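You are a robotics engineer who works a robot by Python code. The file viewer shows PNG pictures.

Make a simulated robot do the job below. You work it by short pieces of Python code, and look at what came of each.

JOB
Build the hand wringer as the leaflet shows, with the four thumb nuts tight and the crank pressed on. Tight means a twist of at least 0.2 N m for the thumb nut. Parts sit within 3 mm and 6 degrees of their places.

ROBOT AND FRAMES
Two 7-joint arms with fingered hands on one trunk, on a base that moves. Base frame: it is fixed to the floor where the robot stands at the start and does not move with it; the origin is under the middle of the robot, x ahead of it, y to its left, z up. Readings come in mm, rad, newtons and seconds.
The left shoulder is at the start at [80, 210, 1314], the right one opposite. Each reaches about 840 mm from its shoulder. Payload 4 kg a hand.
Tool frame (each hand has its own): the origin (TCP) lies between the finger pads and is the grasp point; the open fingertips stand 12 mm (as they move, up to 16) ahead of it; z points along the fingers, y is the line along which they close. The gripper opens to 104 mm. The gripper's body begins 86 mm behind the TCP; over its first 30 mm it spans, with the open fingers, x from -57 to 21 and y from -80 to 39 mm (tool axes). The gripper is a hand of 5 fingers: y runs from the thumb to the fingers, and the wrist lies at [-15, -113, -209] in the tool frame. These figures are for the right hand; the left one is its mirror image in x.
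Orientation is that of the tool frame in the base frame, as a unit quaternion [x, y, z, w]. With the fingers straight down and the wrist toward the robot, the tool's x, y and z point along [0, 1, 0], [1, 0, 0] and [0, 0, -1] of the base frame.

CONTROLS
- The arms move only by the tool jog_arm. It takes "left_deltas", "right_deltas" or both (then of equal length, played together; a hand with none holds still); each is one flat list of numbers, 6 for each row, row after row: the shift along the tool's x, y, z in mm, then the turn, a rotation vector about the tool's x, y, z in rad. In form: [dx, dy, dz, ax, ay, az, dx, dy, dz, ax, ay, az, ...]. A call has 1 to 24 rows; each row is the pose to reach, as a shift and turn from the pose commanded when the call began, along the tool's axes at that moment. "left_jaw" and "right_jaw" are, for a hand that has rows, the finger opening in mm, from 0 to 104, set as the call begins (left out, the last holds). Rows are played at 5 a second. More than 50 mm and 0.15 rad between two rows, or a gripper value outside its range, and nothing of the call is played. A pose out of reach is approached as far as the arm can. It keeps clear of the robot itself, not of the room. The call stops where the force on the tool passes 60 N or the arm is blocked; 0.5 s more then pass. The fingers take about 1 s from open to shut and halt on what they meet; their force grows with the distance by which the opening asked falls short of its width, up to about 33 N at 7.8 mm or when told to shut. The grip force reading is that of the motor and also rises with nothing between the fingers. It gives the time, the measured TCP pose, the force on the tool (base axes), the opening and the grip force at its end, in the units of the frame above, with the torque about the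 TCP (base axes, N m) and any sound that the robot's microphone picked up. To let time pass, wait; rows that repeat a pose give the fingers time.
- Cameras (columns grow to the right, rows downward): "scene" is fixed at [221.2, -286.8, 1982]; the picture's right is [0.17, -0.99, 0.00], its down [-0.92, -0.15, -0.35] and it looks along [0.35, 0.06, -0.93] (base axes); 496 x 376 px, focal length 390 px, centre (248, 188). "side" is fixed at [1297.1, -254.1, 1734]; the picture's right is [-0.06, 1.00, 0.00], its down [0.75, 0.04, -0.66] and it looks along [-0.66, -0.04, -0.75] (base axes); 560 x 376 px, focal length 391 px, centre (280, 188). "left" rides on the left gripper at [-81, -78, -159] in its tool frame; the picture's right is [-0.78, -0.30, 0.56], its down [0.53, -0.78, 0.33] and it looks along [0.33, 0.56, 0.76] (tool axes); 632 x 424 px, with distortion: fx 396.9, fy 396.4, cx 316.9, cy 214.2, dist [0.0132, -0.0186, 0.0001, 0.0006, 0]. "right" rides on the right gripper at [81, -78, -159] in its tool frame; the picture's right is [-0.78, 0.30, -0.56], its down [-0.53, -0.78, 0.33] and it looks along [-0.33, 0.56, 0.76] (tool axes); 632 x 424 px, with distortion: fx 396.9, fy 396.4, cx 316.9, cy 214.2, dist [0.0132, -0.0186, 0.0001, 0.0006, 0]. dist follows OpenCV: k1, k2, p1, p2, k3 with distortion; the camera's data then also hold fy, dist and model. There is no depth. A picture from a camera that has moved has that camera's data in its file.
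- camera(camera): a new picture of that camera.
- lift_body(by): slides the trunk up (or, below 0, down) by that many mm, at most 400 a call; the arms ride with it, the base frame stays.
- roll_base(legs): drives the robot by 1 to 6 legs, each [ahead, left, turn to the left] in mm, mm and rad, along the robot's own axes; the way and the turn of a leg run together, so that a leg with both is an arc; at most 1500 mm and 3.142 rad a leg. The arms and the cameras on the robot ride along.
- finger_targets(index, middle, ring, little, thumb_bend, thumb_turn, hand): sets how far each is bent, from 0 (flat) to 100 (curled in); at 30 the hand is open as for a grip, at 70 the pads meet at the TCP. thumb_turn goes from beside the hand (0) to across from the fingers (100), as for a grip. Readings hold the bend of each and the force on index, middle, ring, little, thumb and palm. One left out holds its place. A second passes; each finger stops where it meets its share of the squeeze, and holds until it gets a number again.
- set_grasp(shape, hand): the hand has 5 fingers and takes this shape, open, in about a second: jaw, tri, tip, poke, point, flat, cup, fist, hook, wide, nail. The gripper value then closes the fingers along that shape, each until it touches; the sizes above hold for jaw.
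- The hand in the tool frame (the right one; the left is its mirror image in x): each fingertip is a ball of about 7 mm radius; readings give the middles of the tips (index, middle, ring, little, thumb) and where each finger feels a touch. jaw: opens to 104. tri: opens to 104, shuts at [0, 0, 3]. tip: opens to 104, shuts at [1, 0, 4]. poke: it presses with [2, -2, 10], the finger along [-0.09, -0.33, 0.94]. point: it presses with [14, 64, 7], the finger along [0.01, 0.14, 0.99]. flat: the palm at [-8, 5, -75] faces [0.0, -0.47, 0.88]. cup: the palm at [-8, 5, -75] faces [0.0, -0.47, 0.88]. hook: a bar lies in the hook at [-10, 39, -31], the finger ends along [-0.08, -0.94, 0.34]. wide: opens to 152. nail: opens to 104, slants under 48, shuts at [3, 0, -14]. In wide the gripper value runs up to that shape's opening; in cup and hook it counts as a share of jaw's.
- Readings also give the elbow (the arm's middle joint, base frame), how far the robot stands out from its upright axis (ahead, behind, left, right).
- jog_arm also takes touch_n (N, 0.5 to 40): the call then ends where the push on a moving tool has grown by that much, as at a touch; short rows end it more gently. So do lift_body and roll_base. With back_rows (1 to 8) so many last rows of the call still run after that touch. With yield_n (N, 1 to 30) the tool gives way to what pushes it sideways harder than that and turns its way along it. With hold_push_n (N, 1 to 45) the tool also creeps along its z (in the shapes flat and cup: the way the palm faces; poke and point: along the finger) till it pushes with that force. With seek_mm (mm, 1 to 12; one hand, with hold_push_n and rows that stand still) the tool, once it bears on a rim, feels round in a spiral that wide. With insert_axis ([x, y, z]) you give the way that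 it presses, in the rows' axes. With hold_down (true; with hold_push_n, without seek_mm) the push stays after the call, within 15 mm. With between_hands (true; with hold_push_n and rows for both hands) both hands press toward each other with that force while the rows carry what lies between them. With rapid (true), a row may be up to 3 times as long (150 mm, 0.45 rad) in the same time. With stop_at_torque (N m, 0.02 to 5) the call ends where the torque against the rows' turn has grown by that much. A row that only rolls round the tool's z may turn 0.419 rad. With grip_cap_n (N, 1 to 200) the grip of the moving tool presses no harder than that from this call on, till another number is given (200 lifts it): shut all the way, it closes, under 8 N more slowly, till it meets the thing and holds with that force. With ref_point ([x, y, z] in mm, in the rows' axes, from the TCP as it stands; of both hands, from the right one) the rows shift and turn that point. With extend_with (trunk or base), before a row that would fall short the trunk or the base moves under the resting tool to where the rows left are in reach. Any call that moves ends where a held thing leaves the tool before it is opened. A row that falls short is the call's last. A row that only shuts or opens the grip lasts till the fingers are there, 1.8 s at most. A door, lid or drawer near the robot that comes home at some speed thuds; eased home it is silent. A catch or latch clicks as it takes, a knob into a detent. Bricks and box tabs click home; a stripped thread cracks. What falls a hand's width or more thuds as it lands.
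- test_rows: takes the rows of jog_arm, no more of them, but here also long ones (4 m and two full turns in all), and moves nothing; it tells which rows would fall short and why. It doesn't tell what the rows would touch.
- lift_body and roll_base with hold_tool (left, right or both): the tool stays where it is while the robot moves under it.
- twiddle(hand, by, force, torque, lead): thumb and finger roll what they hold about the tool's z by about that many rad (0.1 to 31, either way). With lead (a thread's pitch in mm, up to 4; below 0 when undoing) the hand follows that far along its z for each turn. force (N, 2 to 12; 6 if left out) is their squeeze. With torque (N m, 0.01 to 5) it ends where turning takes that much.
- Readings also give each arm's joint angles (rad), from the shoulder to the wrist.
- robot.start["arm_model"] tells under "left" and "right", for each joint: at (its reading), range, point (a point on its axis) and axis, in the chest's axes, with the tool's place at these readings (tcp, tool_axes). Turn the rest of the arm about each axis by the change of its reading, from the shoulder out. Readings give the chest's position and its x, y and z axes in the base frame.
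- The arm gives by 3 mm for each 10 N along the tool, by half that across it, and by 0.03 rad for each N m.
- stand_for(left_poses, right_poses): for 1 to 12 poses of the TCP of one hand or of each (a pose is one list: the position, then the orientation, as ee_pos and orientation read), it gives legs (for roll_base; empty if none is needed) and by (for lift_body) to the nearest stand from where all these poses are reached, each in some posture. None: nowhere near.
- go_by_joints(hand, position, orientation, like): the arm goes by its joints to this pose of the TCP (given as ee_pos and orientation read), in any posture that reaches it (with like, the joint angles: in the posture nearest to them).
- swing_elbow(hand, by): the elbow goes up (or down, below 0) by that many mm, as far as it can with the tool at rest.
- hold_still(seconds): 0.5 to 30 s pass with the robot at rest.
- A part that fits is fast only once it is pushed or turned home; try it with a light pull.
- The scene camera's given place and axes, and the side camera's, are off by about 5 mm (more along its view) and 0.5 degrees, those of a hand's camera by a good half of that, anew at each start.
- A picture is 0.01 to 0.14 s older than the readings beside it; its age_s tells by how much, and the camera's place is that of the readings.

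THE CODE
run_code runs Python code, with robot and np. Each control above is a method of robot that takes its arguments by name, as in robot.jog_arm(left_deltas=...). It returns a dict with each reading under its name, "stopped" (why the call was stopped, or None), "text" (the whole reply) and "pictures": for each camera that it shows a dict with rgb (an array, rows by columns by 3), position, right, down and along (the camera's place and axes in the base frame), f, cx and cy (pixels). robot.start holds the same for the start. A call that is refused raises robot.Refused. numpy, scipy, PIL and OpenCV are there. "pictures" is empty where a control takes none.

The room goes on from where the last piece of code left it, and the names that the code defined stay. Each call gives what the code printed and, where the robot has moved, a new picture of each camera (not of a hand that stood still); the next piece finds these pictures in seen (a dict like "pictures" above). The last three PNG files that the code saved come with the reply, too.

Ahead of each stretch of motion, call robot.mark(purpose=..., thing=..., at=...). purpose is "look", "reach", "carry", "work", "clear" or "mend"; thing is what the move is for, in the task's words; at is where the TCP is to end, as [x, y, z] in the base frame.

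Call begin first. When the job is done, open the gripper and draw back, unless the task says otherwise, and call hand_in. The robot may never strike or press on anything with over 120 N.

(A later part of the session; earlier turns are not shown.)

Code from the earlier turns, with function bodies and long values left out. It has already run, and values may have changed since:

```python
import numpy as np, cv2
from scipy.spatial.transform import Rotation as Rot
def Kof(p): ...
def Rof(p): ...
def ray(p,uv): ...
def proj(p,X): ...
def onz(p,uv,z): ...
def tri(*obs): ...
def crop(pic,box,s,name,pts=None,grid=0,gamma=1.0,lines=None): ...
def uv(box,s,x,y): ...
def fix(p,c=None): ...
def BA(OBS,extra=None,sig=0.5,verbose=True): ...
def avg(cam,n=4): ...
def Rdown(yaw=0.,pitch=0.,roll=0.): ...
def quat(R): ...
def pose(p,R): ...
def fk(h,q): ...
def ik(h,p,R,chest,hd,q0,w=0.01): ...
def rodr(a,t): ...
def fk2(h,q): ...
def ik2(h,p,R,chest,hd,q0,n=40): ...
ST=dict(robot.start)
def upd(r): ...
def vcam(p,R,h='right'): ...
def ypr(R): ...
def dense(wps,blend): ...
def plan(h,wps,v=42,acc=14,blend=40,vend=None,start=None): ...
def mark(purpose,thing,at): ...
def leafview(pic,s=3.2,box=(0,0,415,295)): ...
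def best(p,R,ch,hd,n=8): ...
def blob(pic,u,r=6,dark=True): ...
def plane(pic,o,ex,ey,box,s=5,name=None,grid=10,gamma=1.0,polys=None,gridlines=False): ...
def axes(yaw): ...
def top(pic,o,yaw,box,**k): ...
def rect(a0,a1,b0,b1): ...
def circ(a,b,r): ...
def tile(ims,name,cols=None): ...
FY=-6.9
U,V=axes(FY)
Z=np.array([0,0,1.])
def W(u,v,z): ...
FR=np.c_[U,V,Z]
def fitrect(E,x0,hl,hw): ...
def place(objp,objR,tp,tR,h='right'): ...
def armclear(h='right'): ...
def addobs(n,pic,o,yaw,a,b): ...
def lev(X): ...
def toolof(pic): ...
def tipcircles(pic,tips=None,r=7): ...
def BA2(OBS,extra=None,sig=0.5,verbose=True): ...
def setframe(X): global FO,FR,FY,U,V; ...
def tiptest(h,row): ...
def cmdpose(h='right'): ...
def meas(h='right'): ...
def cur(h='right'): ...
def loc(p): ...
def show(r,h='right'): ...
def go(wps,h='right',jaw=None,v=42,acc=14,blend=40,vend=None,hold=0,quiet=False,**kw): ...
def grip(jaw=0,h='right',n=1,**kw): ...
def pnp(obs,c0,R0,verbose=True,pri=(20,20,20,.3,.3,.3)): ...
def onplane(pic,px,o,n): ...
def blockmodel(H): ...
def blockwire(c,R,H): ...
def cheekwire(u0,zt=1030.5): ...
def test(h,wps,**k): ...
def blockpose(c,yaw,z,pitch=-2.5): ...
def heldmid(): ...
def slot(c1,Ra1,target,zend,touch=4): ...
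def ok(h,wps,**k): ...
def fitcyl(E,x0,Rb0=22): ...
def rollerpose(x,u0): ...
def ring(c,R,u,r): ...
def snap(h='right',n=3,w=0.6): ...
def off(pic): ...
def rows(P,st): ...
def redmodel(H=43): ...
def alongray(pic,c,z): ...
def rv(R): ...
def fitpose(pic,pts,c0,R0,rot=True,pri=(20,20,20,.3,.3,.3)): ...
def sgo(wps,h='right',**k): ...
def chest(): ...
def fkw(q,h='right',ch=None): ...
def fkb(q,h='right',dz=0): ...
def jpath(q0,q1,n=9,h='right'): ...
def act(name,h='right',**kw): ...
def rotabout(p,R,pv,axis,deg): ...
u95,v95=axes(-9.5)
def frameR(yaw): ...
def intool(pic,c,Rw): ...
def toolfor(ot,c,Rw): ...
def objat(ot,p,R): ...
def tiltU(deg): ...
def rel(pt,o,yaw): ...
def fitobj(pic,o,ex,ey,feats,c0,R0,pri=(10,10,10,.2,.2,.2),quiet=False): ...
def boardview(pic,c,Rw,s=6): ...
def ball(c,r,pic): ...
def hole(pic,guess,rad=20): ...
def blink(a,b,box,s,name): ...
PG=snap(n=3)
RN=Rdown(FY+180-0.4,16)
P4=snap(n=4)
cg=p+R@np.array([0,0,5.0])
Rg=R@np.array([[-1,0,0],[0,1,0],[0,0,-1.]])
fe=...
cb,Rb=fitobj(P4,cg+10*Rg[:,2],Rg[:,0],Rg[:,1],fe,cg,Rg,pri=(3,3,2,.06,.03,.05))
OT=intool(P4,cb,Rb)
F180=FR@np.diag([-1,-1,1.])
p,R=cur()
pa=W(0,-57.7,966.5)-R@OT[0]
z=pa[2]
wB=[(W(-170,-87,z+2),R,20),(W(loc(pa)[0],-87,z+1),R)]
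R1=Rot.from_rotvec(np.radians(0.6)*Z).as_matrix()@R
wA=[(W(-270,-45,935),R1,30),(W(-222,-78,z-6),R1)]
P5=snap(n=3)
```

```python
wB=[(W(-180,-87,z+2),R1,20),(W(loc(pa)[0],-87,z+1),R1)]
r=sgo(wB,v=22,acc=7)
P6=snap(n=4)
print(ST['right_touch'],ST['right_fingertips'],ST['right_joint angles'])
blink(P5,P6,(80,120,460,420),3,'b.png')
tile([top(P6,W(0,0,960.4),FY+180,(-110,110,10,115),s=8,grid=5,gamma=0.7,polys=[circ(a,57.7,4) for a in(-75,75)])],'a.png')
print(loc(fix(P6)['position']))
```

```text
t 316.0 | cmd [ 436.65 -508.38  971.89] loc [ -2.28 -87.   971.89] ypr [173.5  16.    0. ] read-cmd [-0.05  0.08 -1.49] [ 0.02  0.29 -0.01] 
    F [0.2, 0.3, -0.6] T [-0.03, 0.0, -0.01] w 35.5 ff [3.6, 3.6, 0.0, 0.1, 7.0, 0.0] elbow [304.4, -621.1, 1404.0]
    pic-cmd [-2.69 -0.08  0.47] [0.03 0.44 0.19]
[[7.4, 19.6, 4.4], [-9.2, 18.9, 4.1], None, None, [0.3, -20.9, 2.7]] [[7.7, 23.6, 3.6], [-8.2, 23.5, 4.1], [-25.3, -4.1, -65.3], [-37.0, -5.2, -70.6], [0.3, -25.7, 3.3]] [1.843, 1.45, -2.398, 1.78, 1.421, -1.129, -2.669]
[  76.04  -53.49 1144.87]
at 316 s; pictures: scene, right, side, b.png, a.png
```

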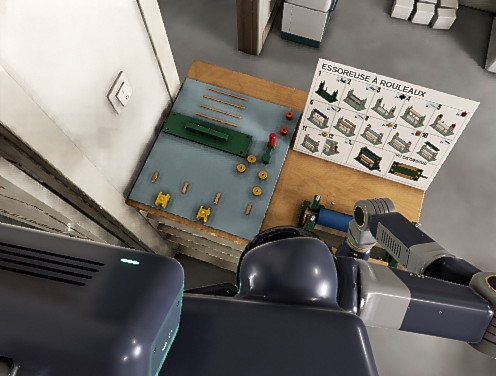

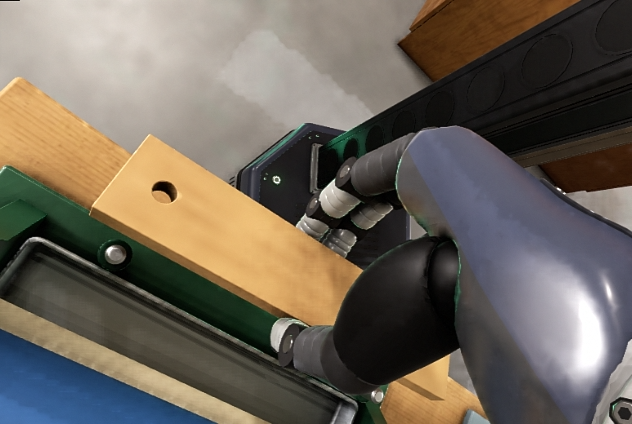

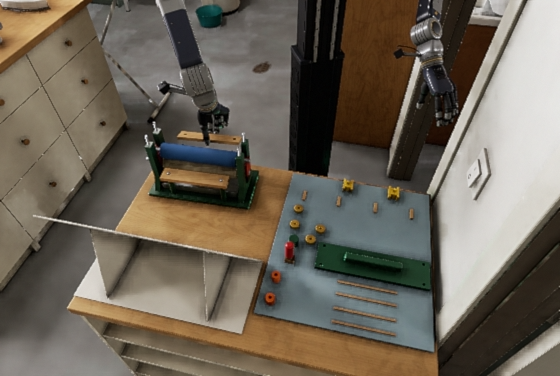

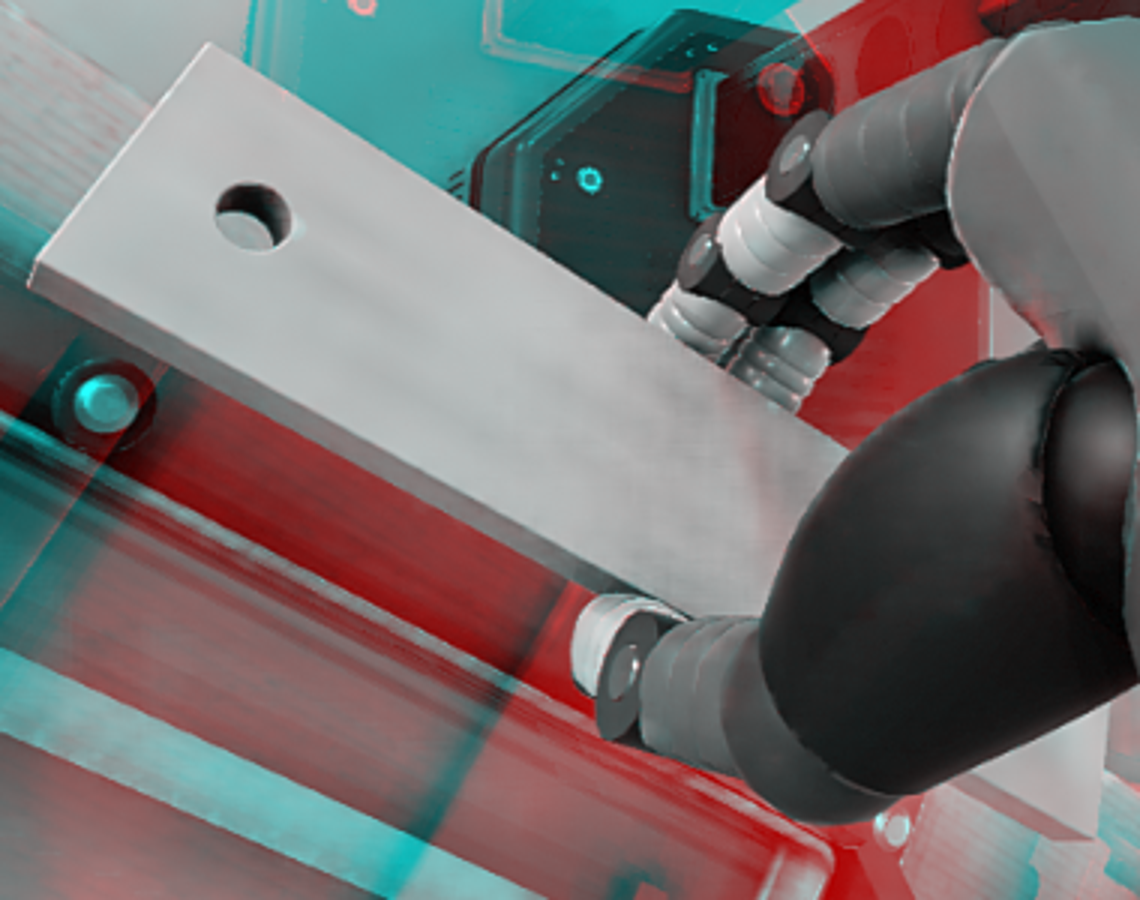

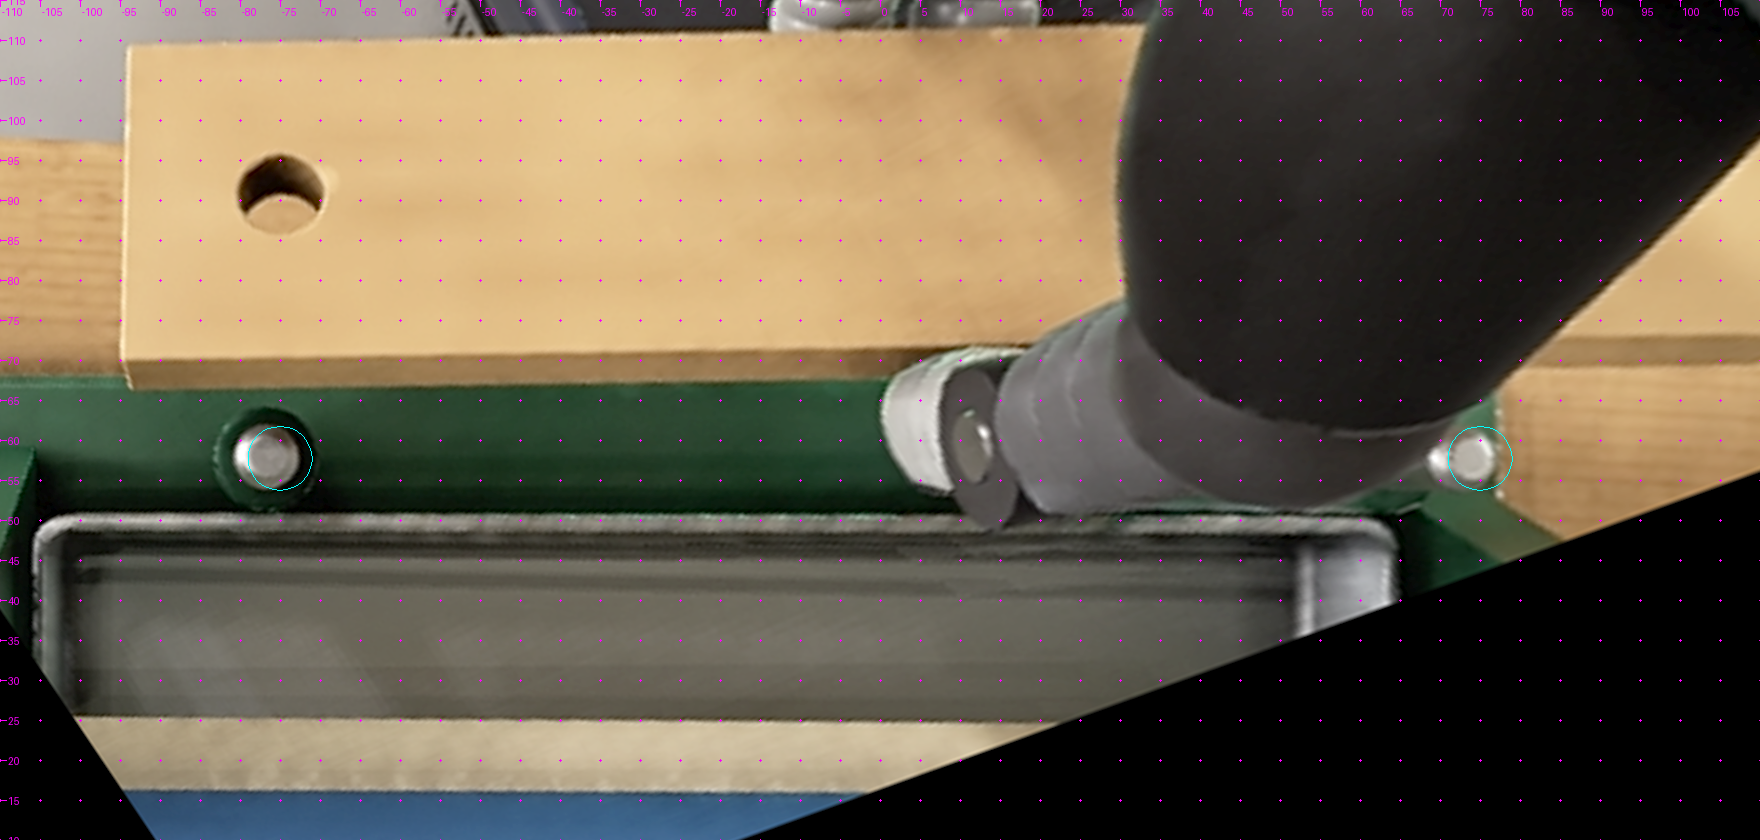

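```python
p,R=cur()
R2=Rot.from_rotvec(np.radians(-0.9)*Z).as_matrix()@R
pt=p+28.1*V+1.5*U-2.5*Z
r=sgo([(pt,R2)],v=5,acc=3,touch_n=3)
P7=snap(n=4)
print(ST['right_touch'],ST['right_fingertips'],ST['right_joint angles'])
tile([top(P7,W(0,0,960.4),FY+180,(-110,110,5,90),s=8,grid=5,gamma=0.7,polys=[circ(a,57.7,4) for a in(-75,75)])],'a.png',cols=1)
tile([top(P7,W(75,-57.7,960.4),FY+180,(-12,12,-10,14),s=25,grid=5,gamma=0.7)],'b.png')
print(loc(fix(P7)['position']))
```

```text
t 318.0 | cmd [ 464.39 -513.13  969.39] loc [ -0.78 -58.9  969.39] ypr [172.6  16.    0. ] read-cmd [ 0.81 -0.27 -0.19] [ 0.21 -0.15 -0.07] 
    F [0.5, 0.5, -0.3] T [-0.02, -0.01, 0.0] w 35.5 ff [3.7, 3.6, 0.0, 0.0, 6.9, 0.0] elbow [318.8, -617.2, 1397.3]
    pic-cmd [-2.22 -1.    1.74] [ 0.06  0.03 -0.08]
[[7.4, 18.8, 3.9], [-8.7, 18.9, 4.2], None, None, [0.5, -21.4, 2.9]] [[7.7, 23.6, 3.6], [-8.2, 23.5, 4.1], [-25.3, -4.1, -65.3], [-37.0, -5.2, -70.6], [0.3, -25.7, 3.3]] [1.791, 1.428, -2.346, 1.7, 1.47, -1.157, -2.69]
[  78.78  -27.1  1143.21]
at 318 s; pictures: scene, right, side, a.png, b.png
```

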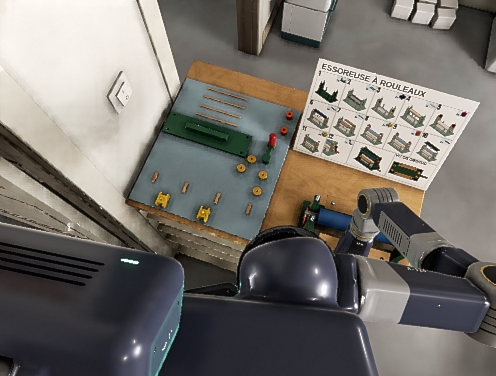

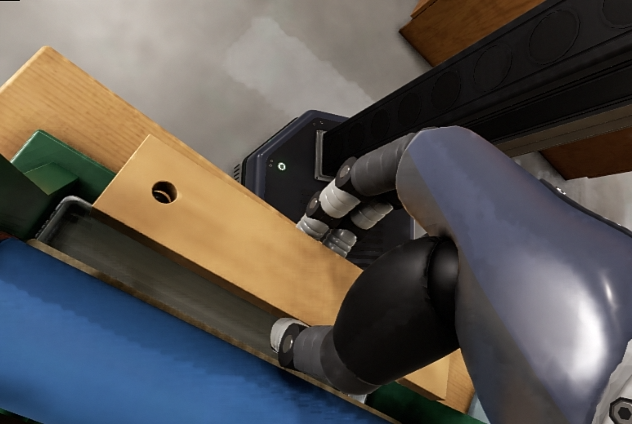

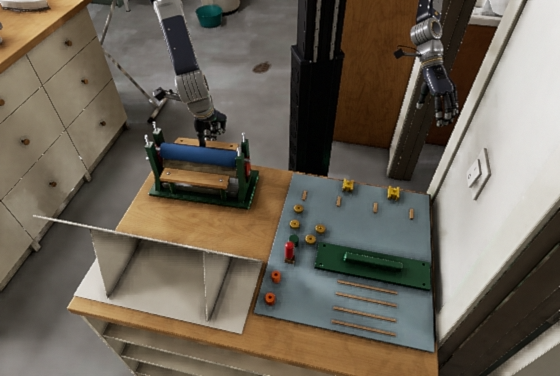

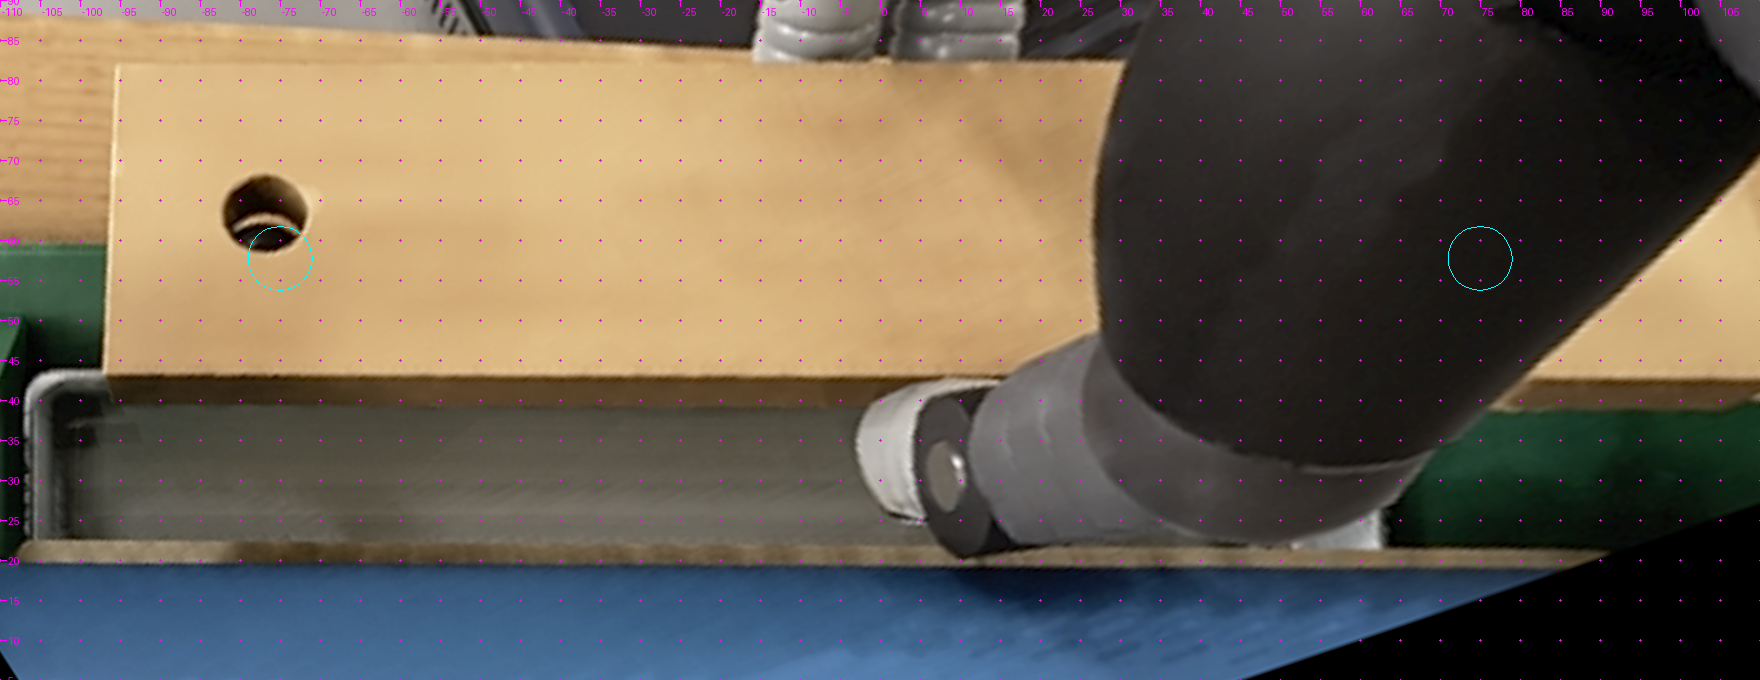

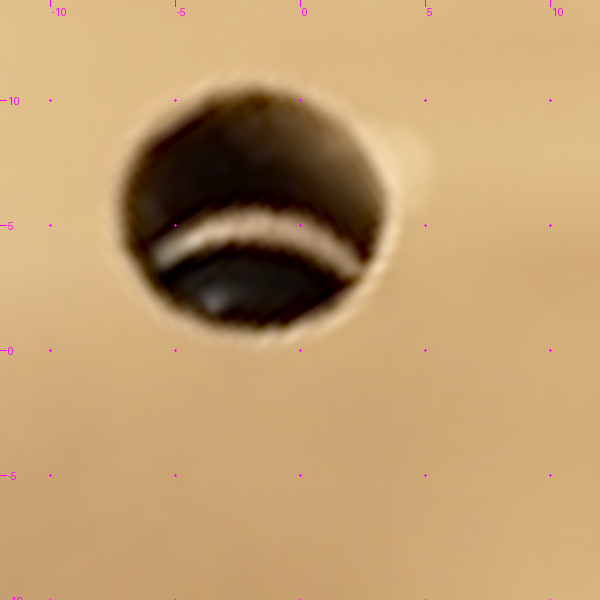

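```python
p,R=cur()
r=go([(p-9.0*Z+0.1*V,R)],v=3,acc=2,touch_n=3)
P8=snap(n=4)
print(ST['right_touch'],ST['right_fingertips'])
tile([top(P8,W(0,0,960.4),FY+180,(-110,110,5,90),s=8,grid=5,gamma=0.7,polys=[circ(a,57.7,4) for a in(-75,75)])],'a.png',cols=1)
tile([top(P8,W(75,-57.7,960.4),FY+180,(-12,12,-10,14),s=25,grid=5,gamma=0.7)],'b.png')
sd=avg('side',4); crop(sd,(150,115,260,175),11,'c.png',gamma=0.7)
```

```text
t 319.1 | cmd [ 464.49 -513.14  960.39] loc [ -0.78 -58.8  960.39] ypr [172.6  16.    0. ] read-cmd [-0.39 -0.26  0.71] [ 0.21 -0.15 -0.07] 
    F [0.0, 0.2, -1.2] T [0.03, 0.03, 0.04] w 33.3 ff [3.3, 3.6, 0.0, 0.0, 6.8, 0.0] elbow [321.3, -617.6, 1393.7]
    pic-cmd [-1.81 -1.05  0.14] [ 0.09 -0.09  0.07]
[[7.9, 19.4, 3.5], [-8.6, 18.6, 4.1], None, None, [-1.4, -21.8, 3.4]] [[7.7, 23.6, 3.6], [-8.2, 23.5, 4.1], [-25.3, -4.1, -65.3], [-37.0, -5.2, -70.6], [-2.2, -25.7, 2.9]]
at 319 s; pictures: scene, right, side, a.png, b.png, c.png
```

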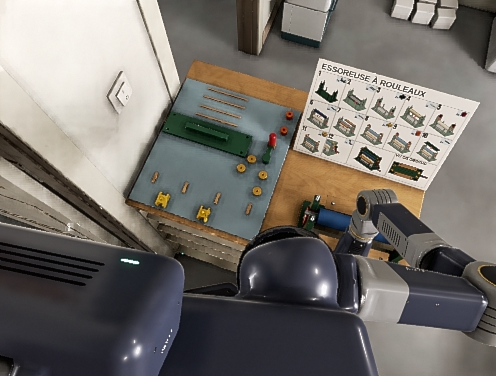

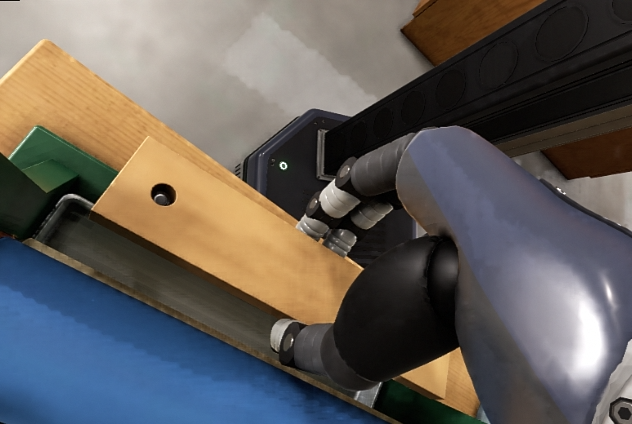

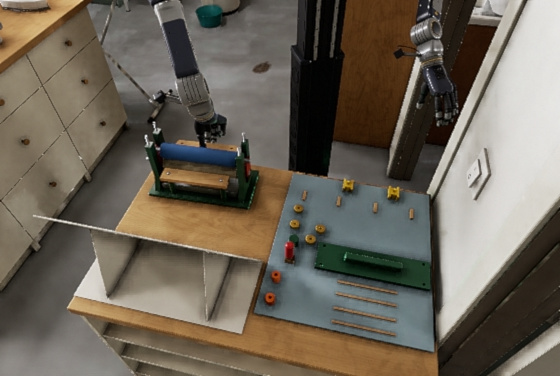

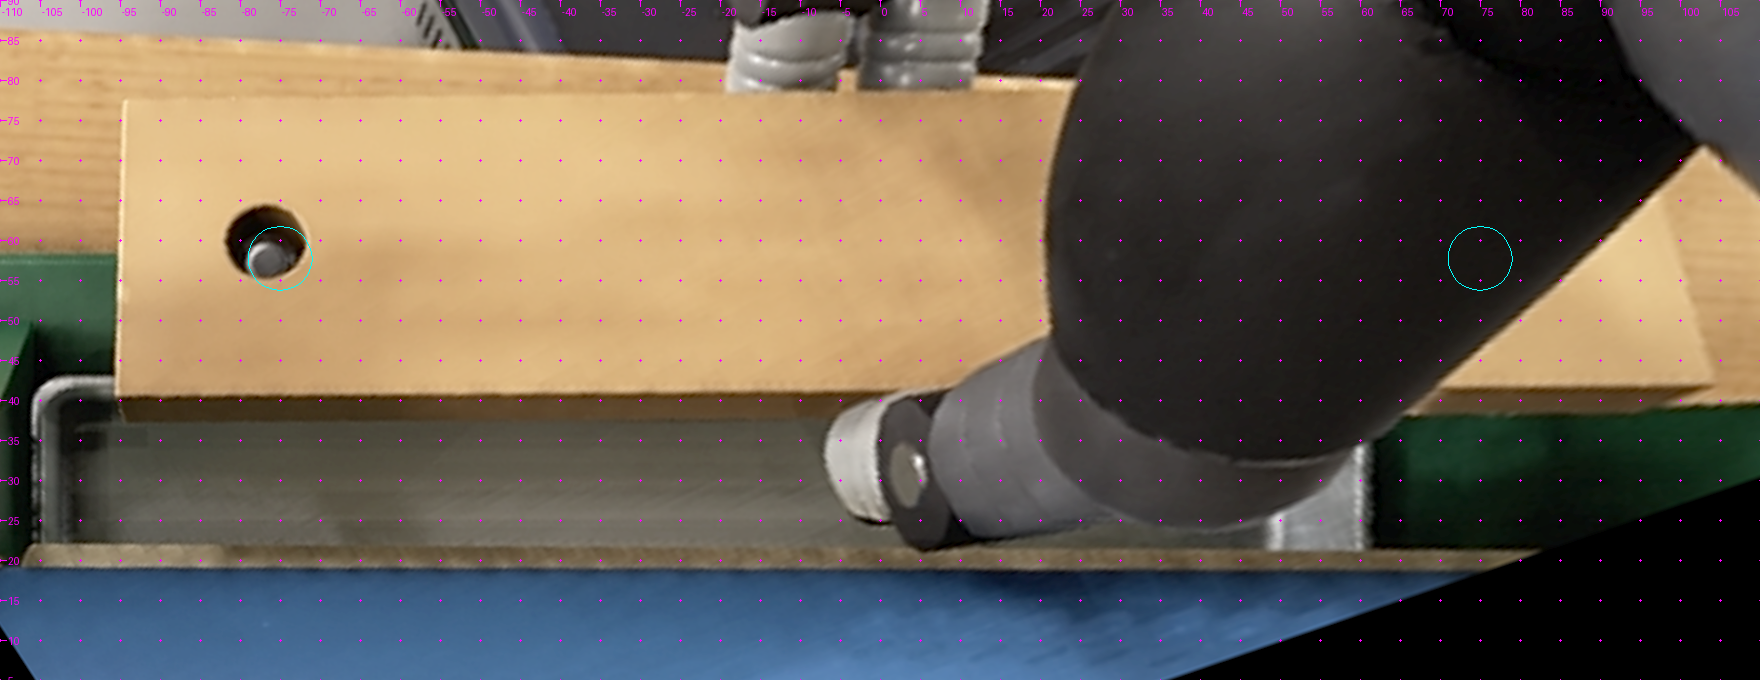

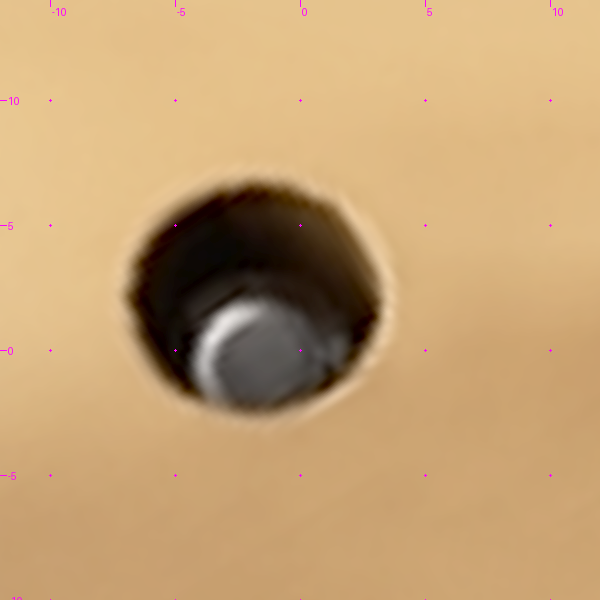

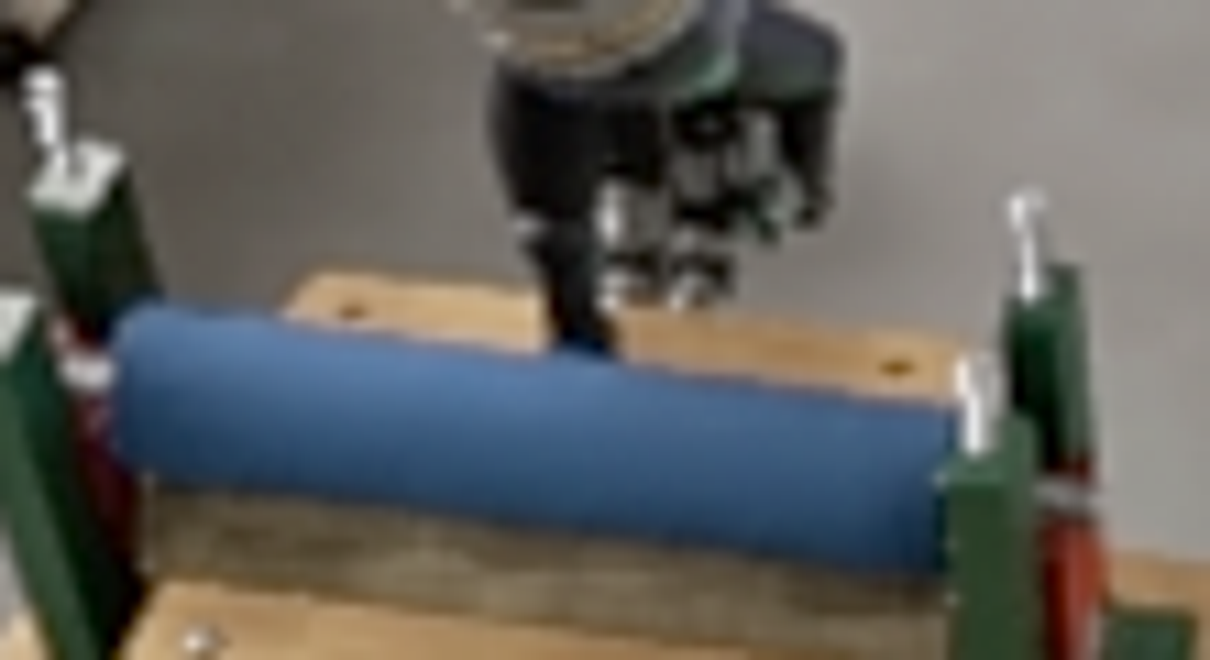

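```python
p,R=cur()
r=go([(p-1.5*Z,R)],v=3,acc=2,touch_n=2.5,quiet=True)
p,R=cur()
mark('clear','board',list(p+45*Z-28*V))
grip(44)
P9=snap(n=3)
tile([top(P9,W(0,0,958),FY+180,(-110,110,5,90),s=8,grid=5,gamma=0.7,polys=[circ(a,57.7,4) for a in(-75,75)]+[rect(-92.8,92.8,37.7,77.7)])],'a.png',cols=1)
```

```text
t 321.4 | cmd [ 464.49 -513.14  958.89] loc [ -0.78 -58.8  958.89] ypr [172.6  16.    0. ] read-cmd [-0.69 -0.86 -0.09] [ 0.21 -0.15 -0.07] 
    F [-2.2, 0.4, -1.2] T [-0.03, -0.02, 0.05] w 43.7 ff [0.0, 0.0, 0.0, 0.1, 2.5, 0.0] elbow [319.6, -620.8, 1390.8]
    tips [[8.9, 29.0, 3.8], [-9.0, 28.9, 4.2], [-25.5, -4.8, -62.6], [-37.3, -6.1, -69.1], [-1.3, -30.3, 3.6]] [53.0, 53.0, 100.0, 100.0, 52.0, 100.0]
    pic-cmd [-4.53 -2.03  1.71] [ 0.12 -0.02  0.02]
at 321 s; pictures: scene, right, side, a.png
```

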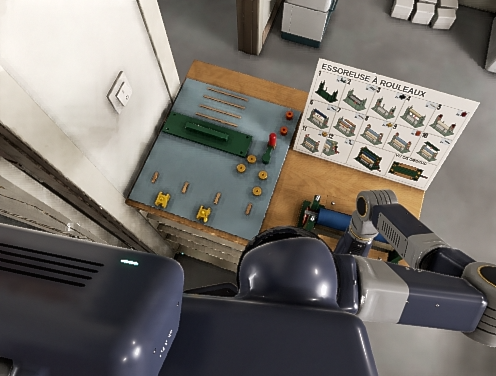

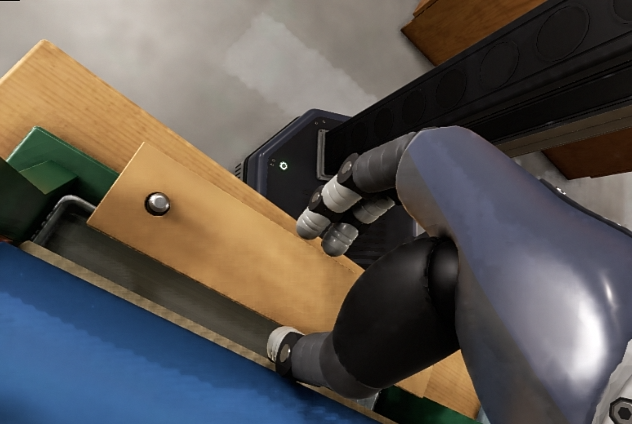

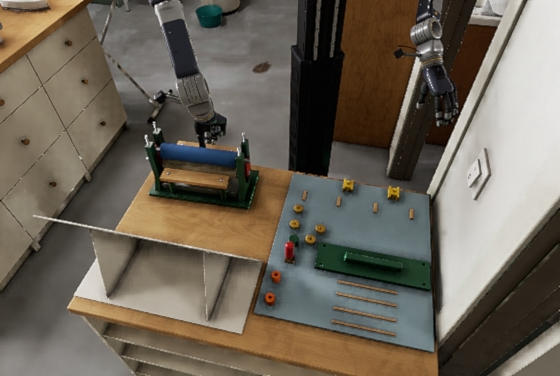

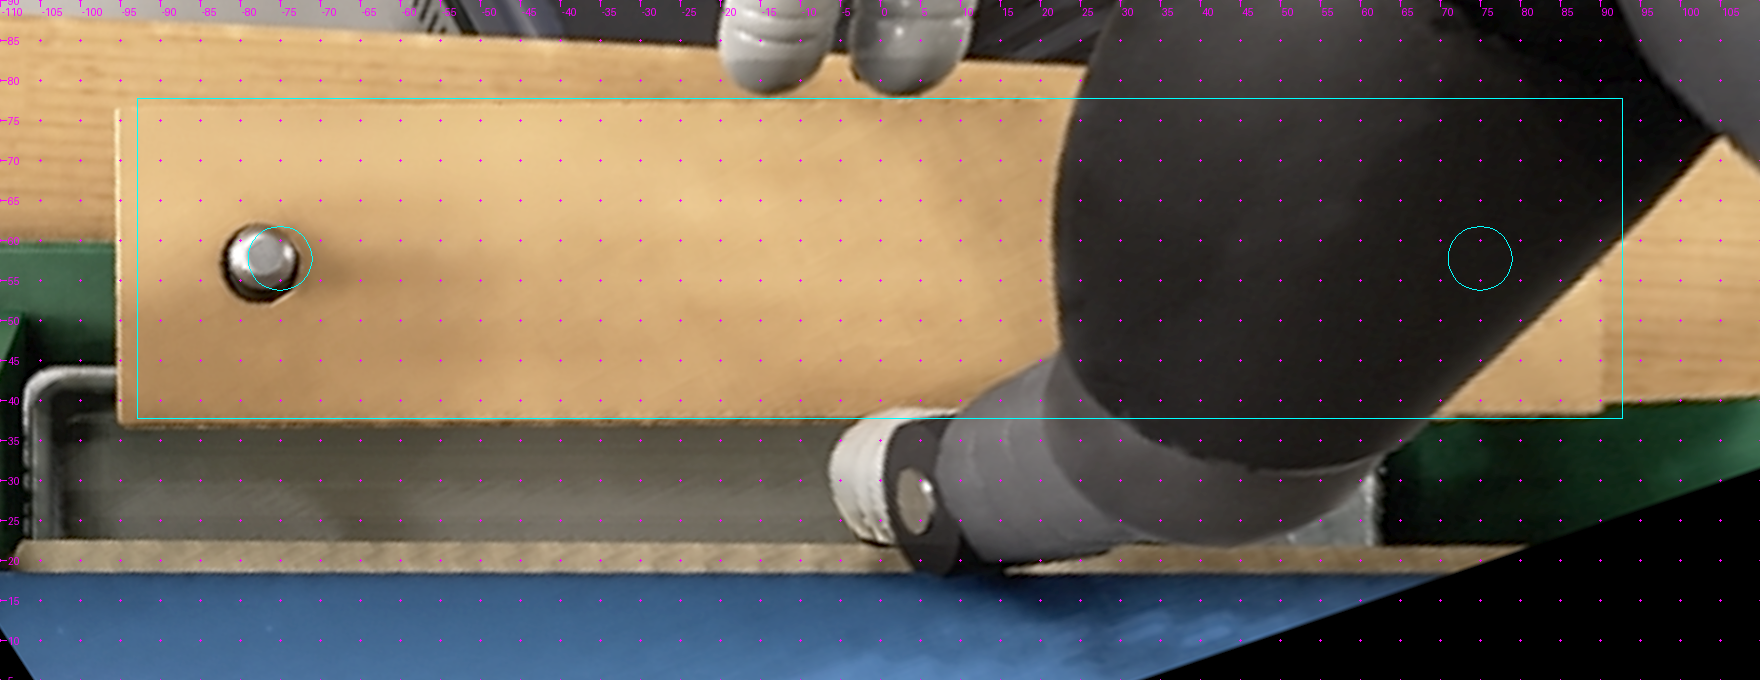

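```python
p,R=cur()
go([(p+8*Z-4*V,R,4),(p+45*Z-26*V,R)],v=14,acc=6,vend=12,quiet=True)
cY=np.array([519.5,-95,890.])
RY=Rdown(80.5,-2.5)
tpY=cY+[0,0,-3.5]
mark('reach','yellow block',list(tpY))
wps=[(W(-70,-85,1080),Rdown(165,12),35),(W(-220,-60,1075),Rdown(128,4),50),(np.r_[cY[:2],975],Rdown(88,-2),25),(np.r_[cY[:2],925],RY)]
print(ok('right',wps+[(tpY,RY)]))
sgo(wps,jaw=46)
print(ST['right_joint angles'])
pic=snap(n=4)
tile([top(pic,cY,-9.5,(-40,40,-45,45),s=11,grid=5,gamma=0.8,polys=[rect(-13.7,13.7,-20,20)])],'a.png')
print(rel(fix(pic)['position'],cY,-9.5),fix(pic)['position'][2],rel(toolof(pic)[0],cY,-9.5),toolof(pic)[0][2])
```

```text
(17, 'every row is in reach')
t 326.5 | cmd [519.5 -95.  925. ] loc [-422.48  -52.62  925.  ] ypr [80.5 -2.5  0. ] read-cmd [ 0.7 -0.3  0.7] [-0.07  0.21 -0.02] 
    F [0.3, -0.7, 0.2] T [0.02, 0.01, 0.04] w 44.8 ff [0.0, 0.0, 0.0, 0.1, 0.0, 0.0] elbow [442.1, -493.2, 1225.1]
[1.134, 0.82, -2.178, 1.625, 0.888, -0.503, -0.262]
    pic-cmd [-0.57  1.19  1.15] [ 0.11  0.31 -0.01]
(np.float64(86.52778449956794), np.float64(-78.32437792052934)) 1078.9577064917614 (np.float64(-0.6487249810116456), np.float64(-0.4536559173761307)) 925.690006305828
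at 326 s; pictures: scene, right, side, a.png
```

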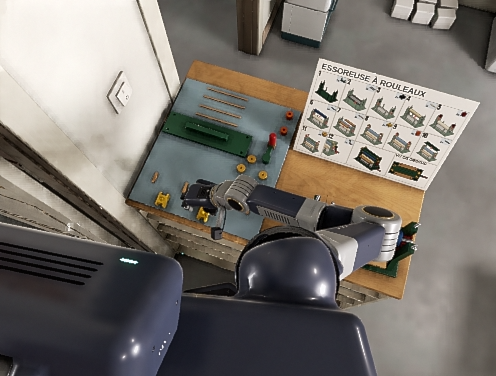

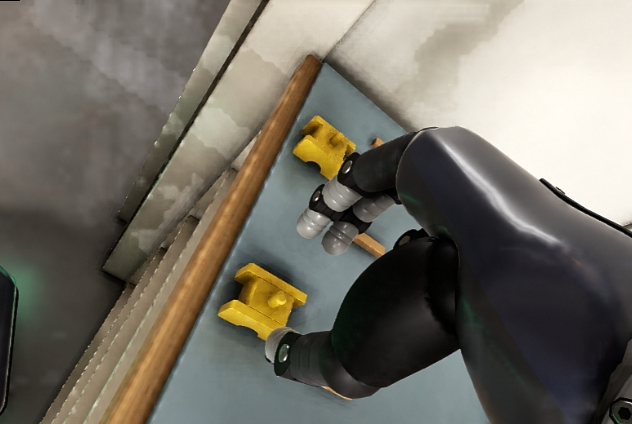

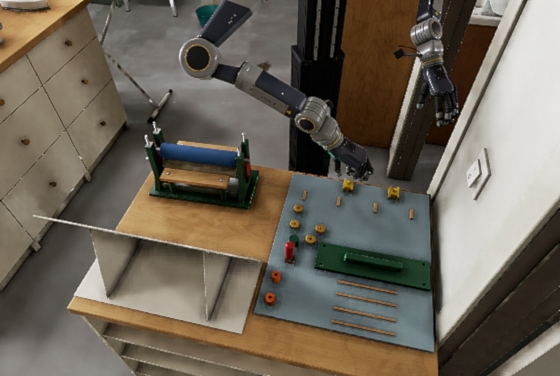

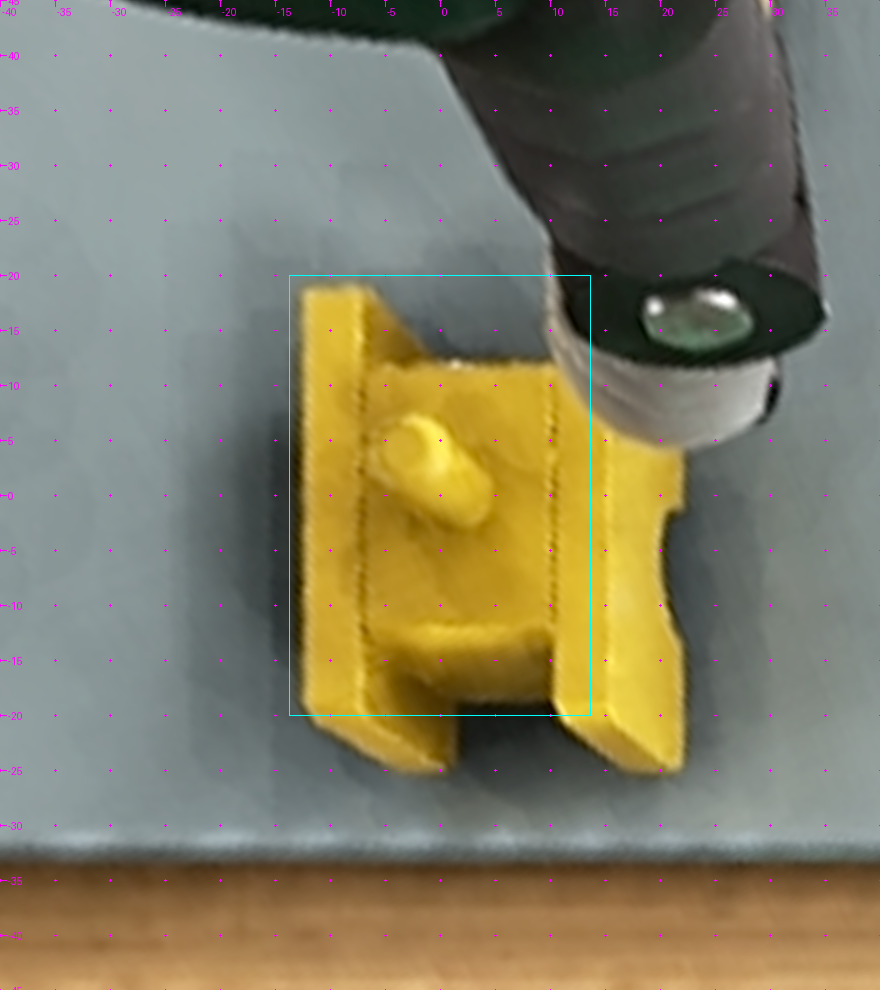

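```python
p,R=cur()
tp=p+2.2*u95; tp[2]=885.3
go([(tp+12*Z,R,4),(tp,R)],v=14,acc=6,quiet=True)
grip(10,grip_cap_n=10)
print(ST['right_touch'])
PG=snap(n=3)
mark('carry','yellow block',list(W(125,0,1025)))
RYF=Rdown(FY+90,-2.5)
r=go([(tp+10*Z,R,5),(tp+32*Z+12*U+12*V,RYF)],v=11,acc=4)
P1=snap(n=4)
print(ST['right_touch'],ST['right_fingertips'])
blink(PG,P1,(200,190,400,380),5,'b.png')
p,R=toolof(P1)
tile([top(P1,p+4*Z,FY,(-40,40,-45,45),s=11,grid=5,gamma=0.8,polys=[rect(-13.7,13.7,-20,20)])],'a.png')
```

```text
t 329.2 | cmd [519.14 -97.17 885.3 ] loc [-420.28  -52.73  885.3 ] ypr [80.5 -2.5  0. ] read-cmd [-1.34  0.87 -0.3 ] [ 0.16  0.19 -0.02] 
    F [0.0, -0.2, 0.2] T [0.03, 0.02, -0.02] w 20.3 ff [5.7, 5.0, 0.0, 0.0, 10.4, 0.0] elbow [446.8, -482.6, 1220.5]
    tips [[9.0, 16.8, 4.4], [-8.7, 17.9, 4.0], [-24.8, -7.0, -60.7], [-36.3, -6.6, -66.6], [0.1, -20.2, 3.3]] [61.0, 62.0, 99.0, 100.0, 61.0, 100.0]
[[8.6, 12.9, 3.9], [-9.6, 13.2, 4.1], None, None, [-0.1, -15.4, 2.8]]
    pic-cmd [-0.63  0.38  0.92] [0.11 0.33 0.12]
t 330.8 | cmd [ 529.67 -110.48  917.3 ] loc [-408.28  -40.73  917.3 ] ypr [83.3 -2.5  0. ] read-cmd [ 1.23  0.78 -0.7 ] [-0.19  0.27 -0.11] 
    F [-0.5, -0.8, 0.8] T [-0.01, 0.01, 0.01] w 20.5 ff [5.4, 4.6, 0.0, 0.0, 10.0, 0.0] elbow [469.1, -496.4, 1250.7]
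    pic-cmd [0.34 0.93 1.5 ] [-0.01  0.44  0.  ]
[[8.9, 13.4, 4.8], [-7.9, 12.9, 4.4], None, None, [-0.2, -15.1, 3.4]] [[9.0, 16.8, 4.4], [-8.7, 17.9, 4.0], [-26.0, -3.8, -65.5], [-37.2, -6.0, -71.2], [0.1, -21.3, 2.8]]
at 331 s; pictures: scene, right, side, b.png, a.png
```

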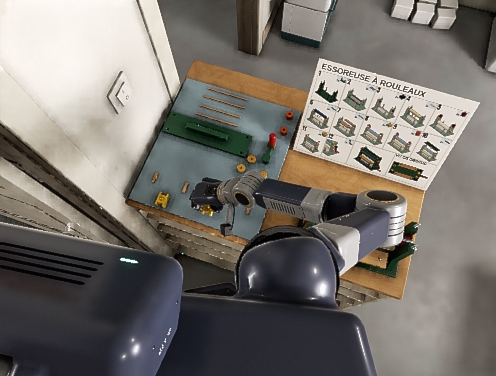

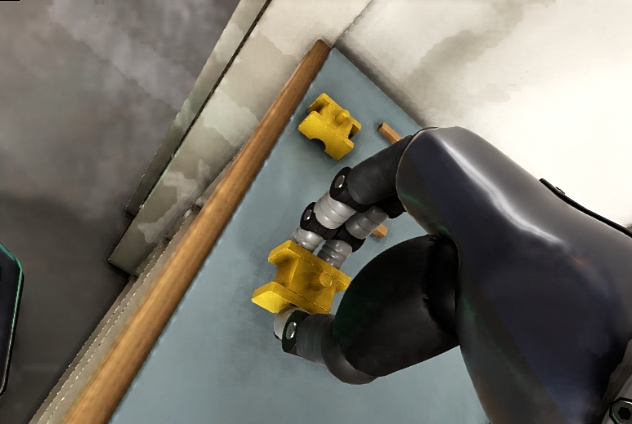

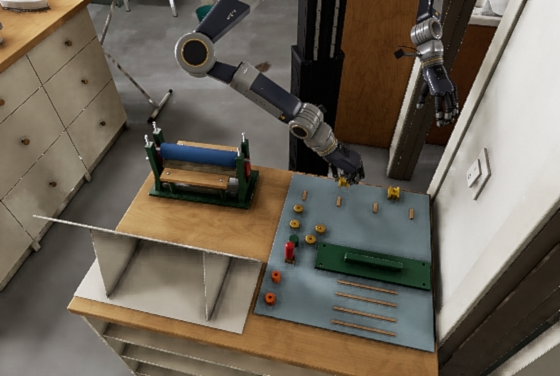

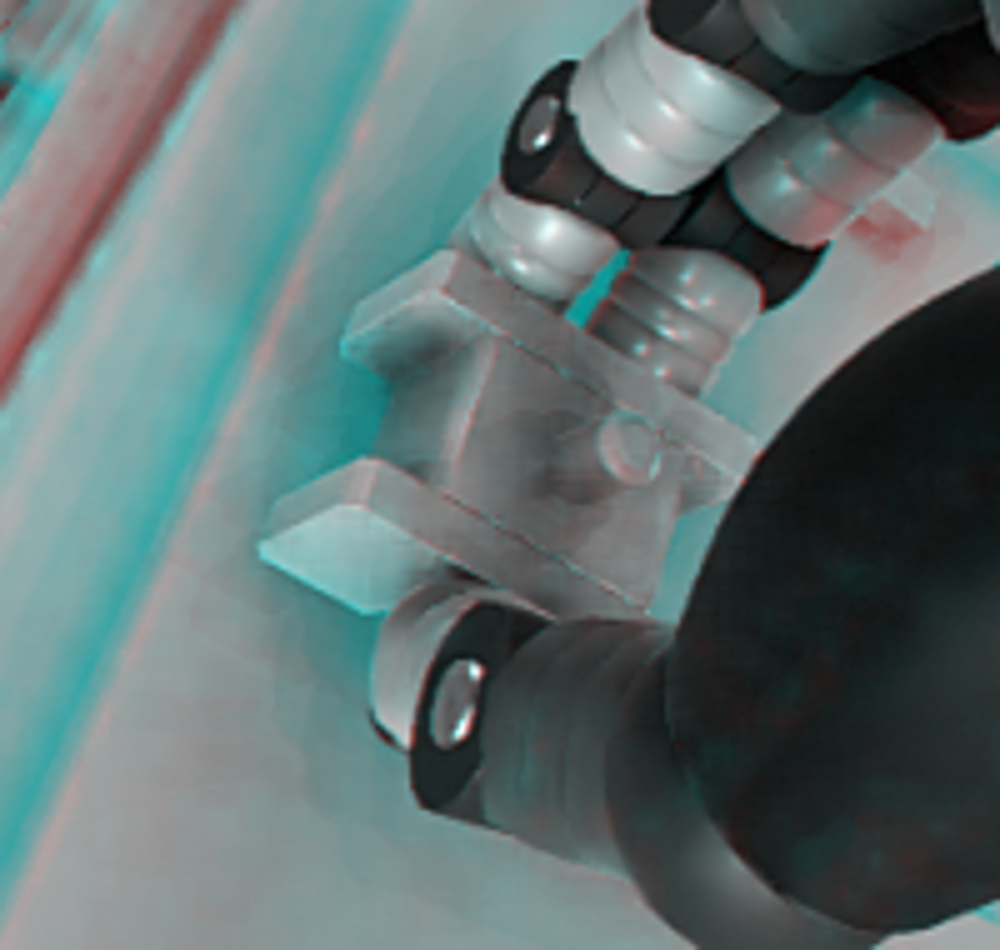

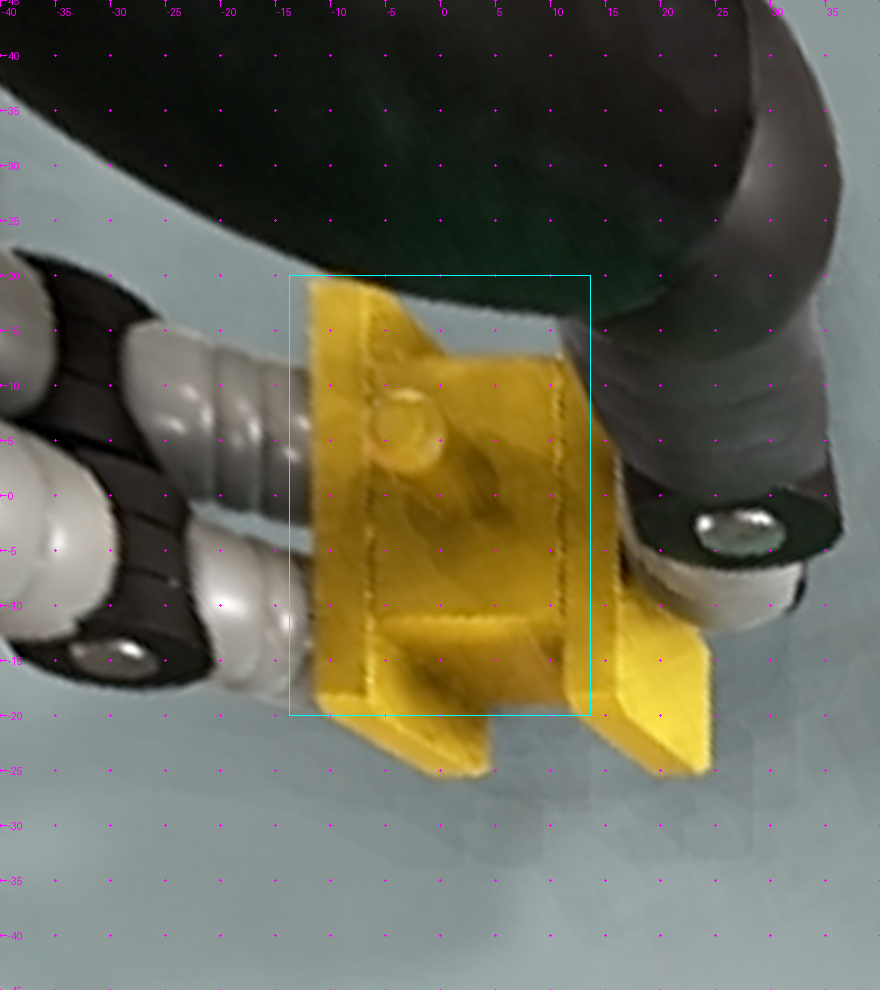

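```python
p,R=toolof(P1)
fe=[(-11.9,15,-13.8,None,20),(-11.4,-15,-13.8,None,20),(-6.8,12,-8.7,None,20),(-6.3,-15,-8.7,None,20),(10.7,10,8.7,None,20),(11.2,-15,8.7,None,20),(15.9,0,13.8,None,20),(16.0,-15,13.8,None,20),(-9,-18.2,None,-18.5,20),(13.5,-18,None,-18.5,20),(0,-11.5,None,-12,20),(5,12.6,None,12,20),(24.4,-20,13.8,None,0),(4.3,-22,-8.7,None,0),(2,-25.5,None,-19,0),(22,-25.3,None,-19,0)]
cb,Rb=fitobj(P1,p+4*Z,U,V,fe,p-16*Z,FR,pri=(3,3,1.5,.04,.04,.05))
print(loc(cb)-loc(p),rv(Rb)); OT=intool(P1,cb,Rb)
p,R=cur()
Rz=Rot.from_rotvec(np.radians(-rv(Rb)[2])*Z).as_matrix()@R
pa=W(125,0,1034.5)-Rz@OT[0]; print(loc(pa))
wps=[(W(-330,-25,1010),Rz,40),(W(-215,0,1098),Rz,40),(np.r_[pa[:2],1100],Rz,25),(pa,Rz)]
print(ok('right',wps+[(pa-30*Z,Rz)],v=30,acc=9))
```

```text
res [ 0.1  0.1 -0.   0.1 -0.   0.1 -0.1 -0.2 -0.1 -0.   0.1  0.1  0.1 -0.2 -0.   0. ]
[  1.78   0.76 -16.27] [0.42 0.53 0.64]
[ 123.22   -0.8  1050.77]
(25, 'every row is in reach')
at 331 s; pictures: scene, side
```

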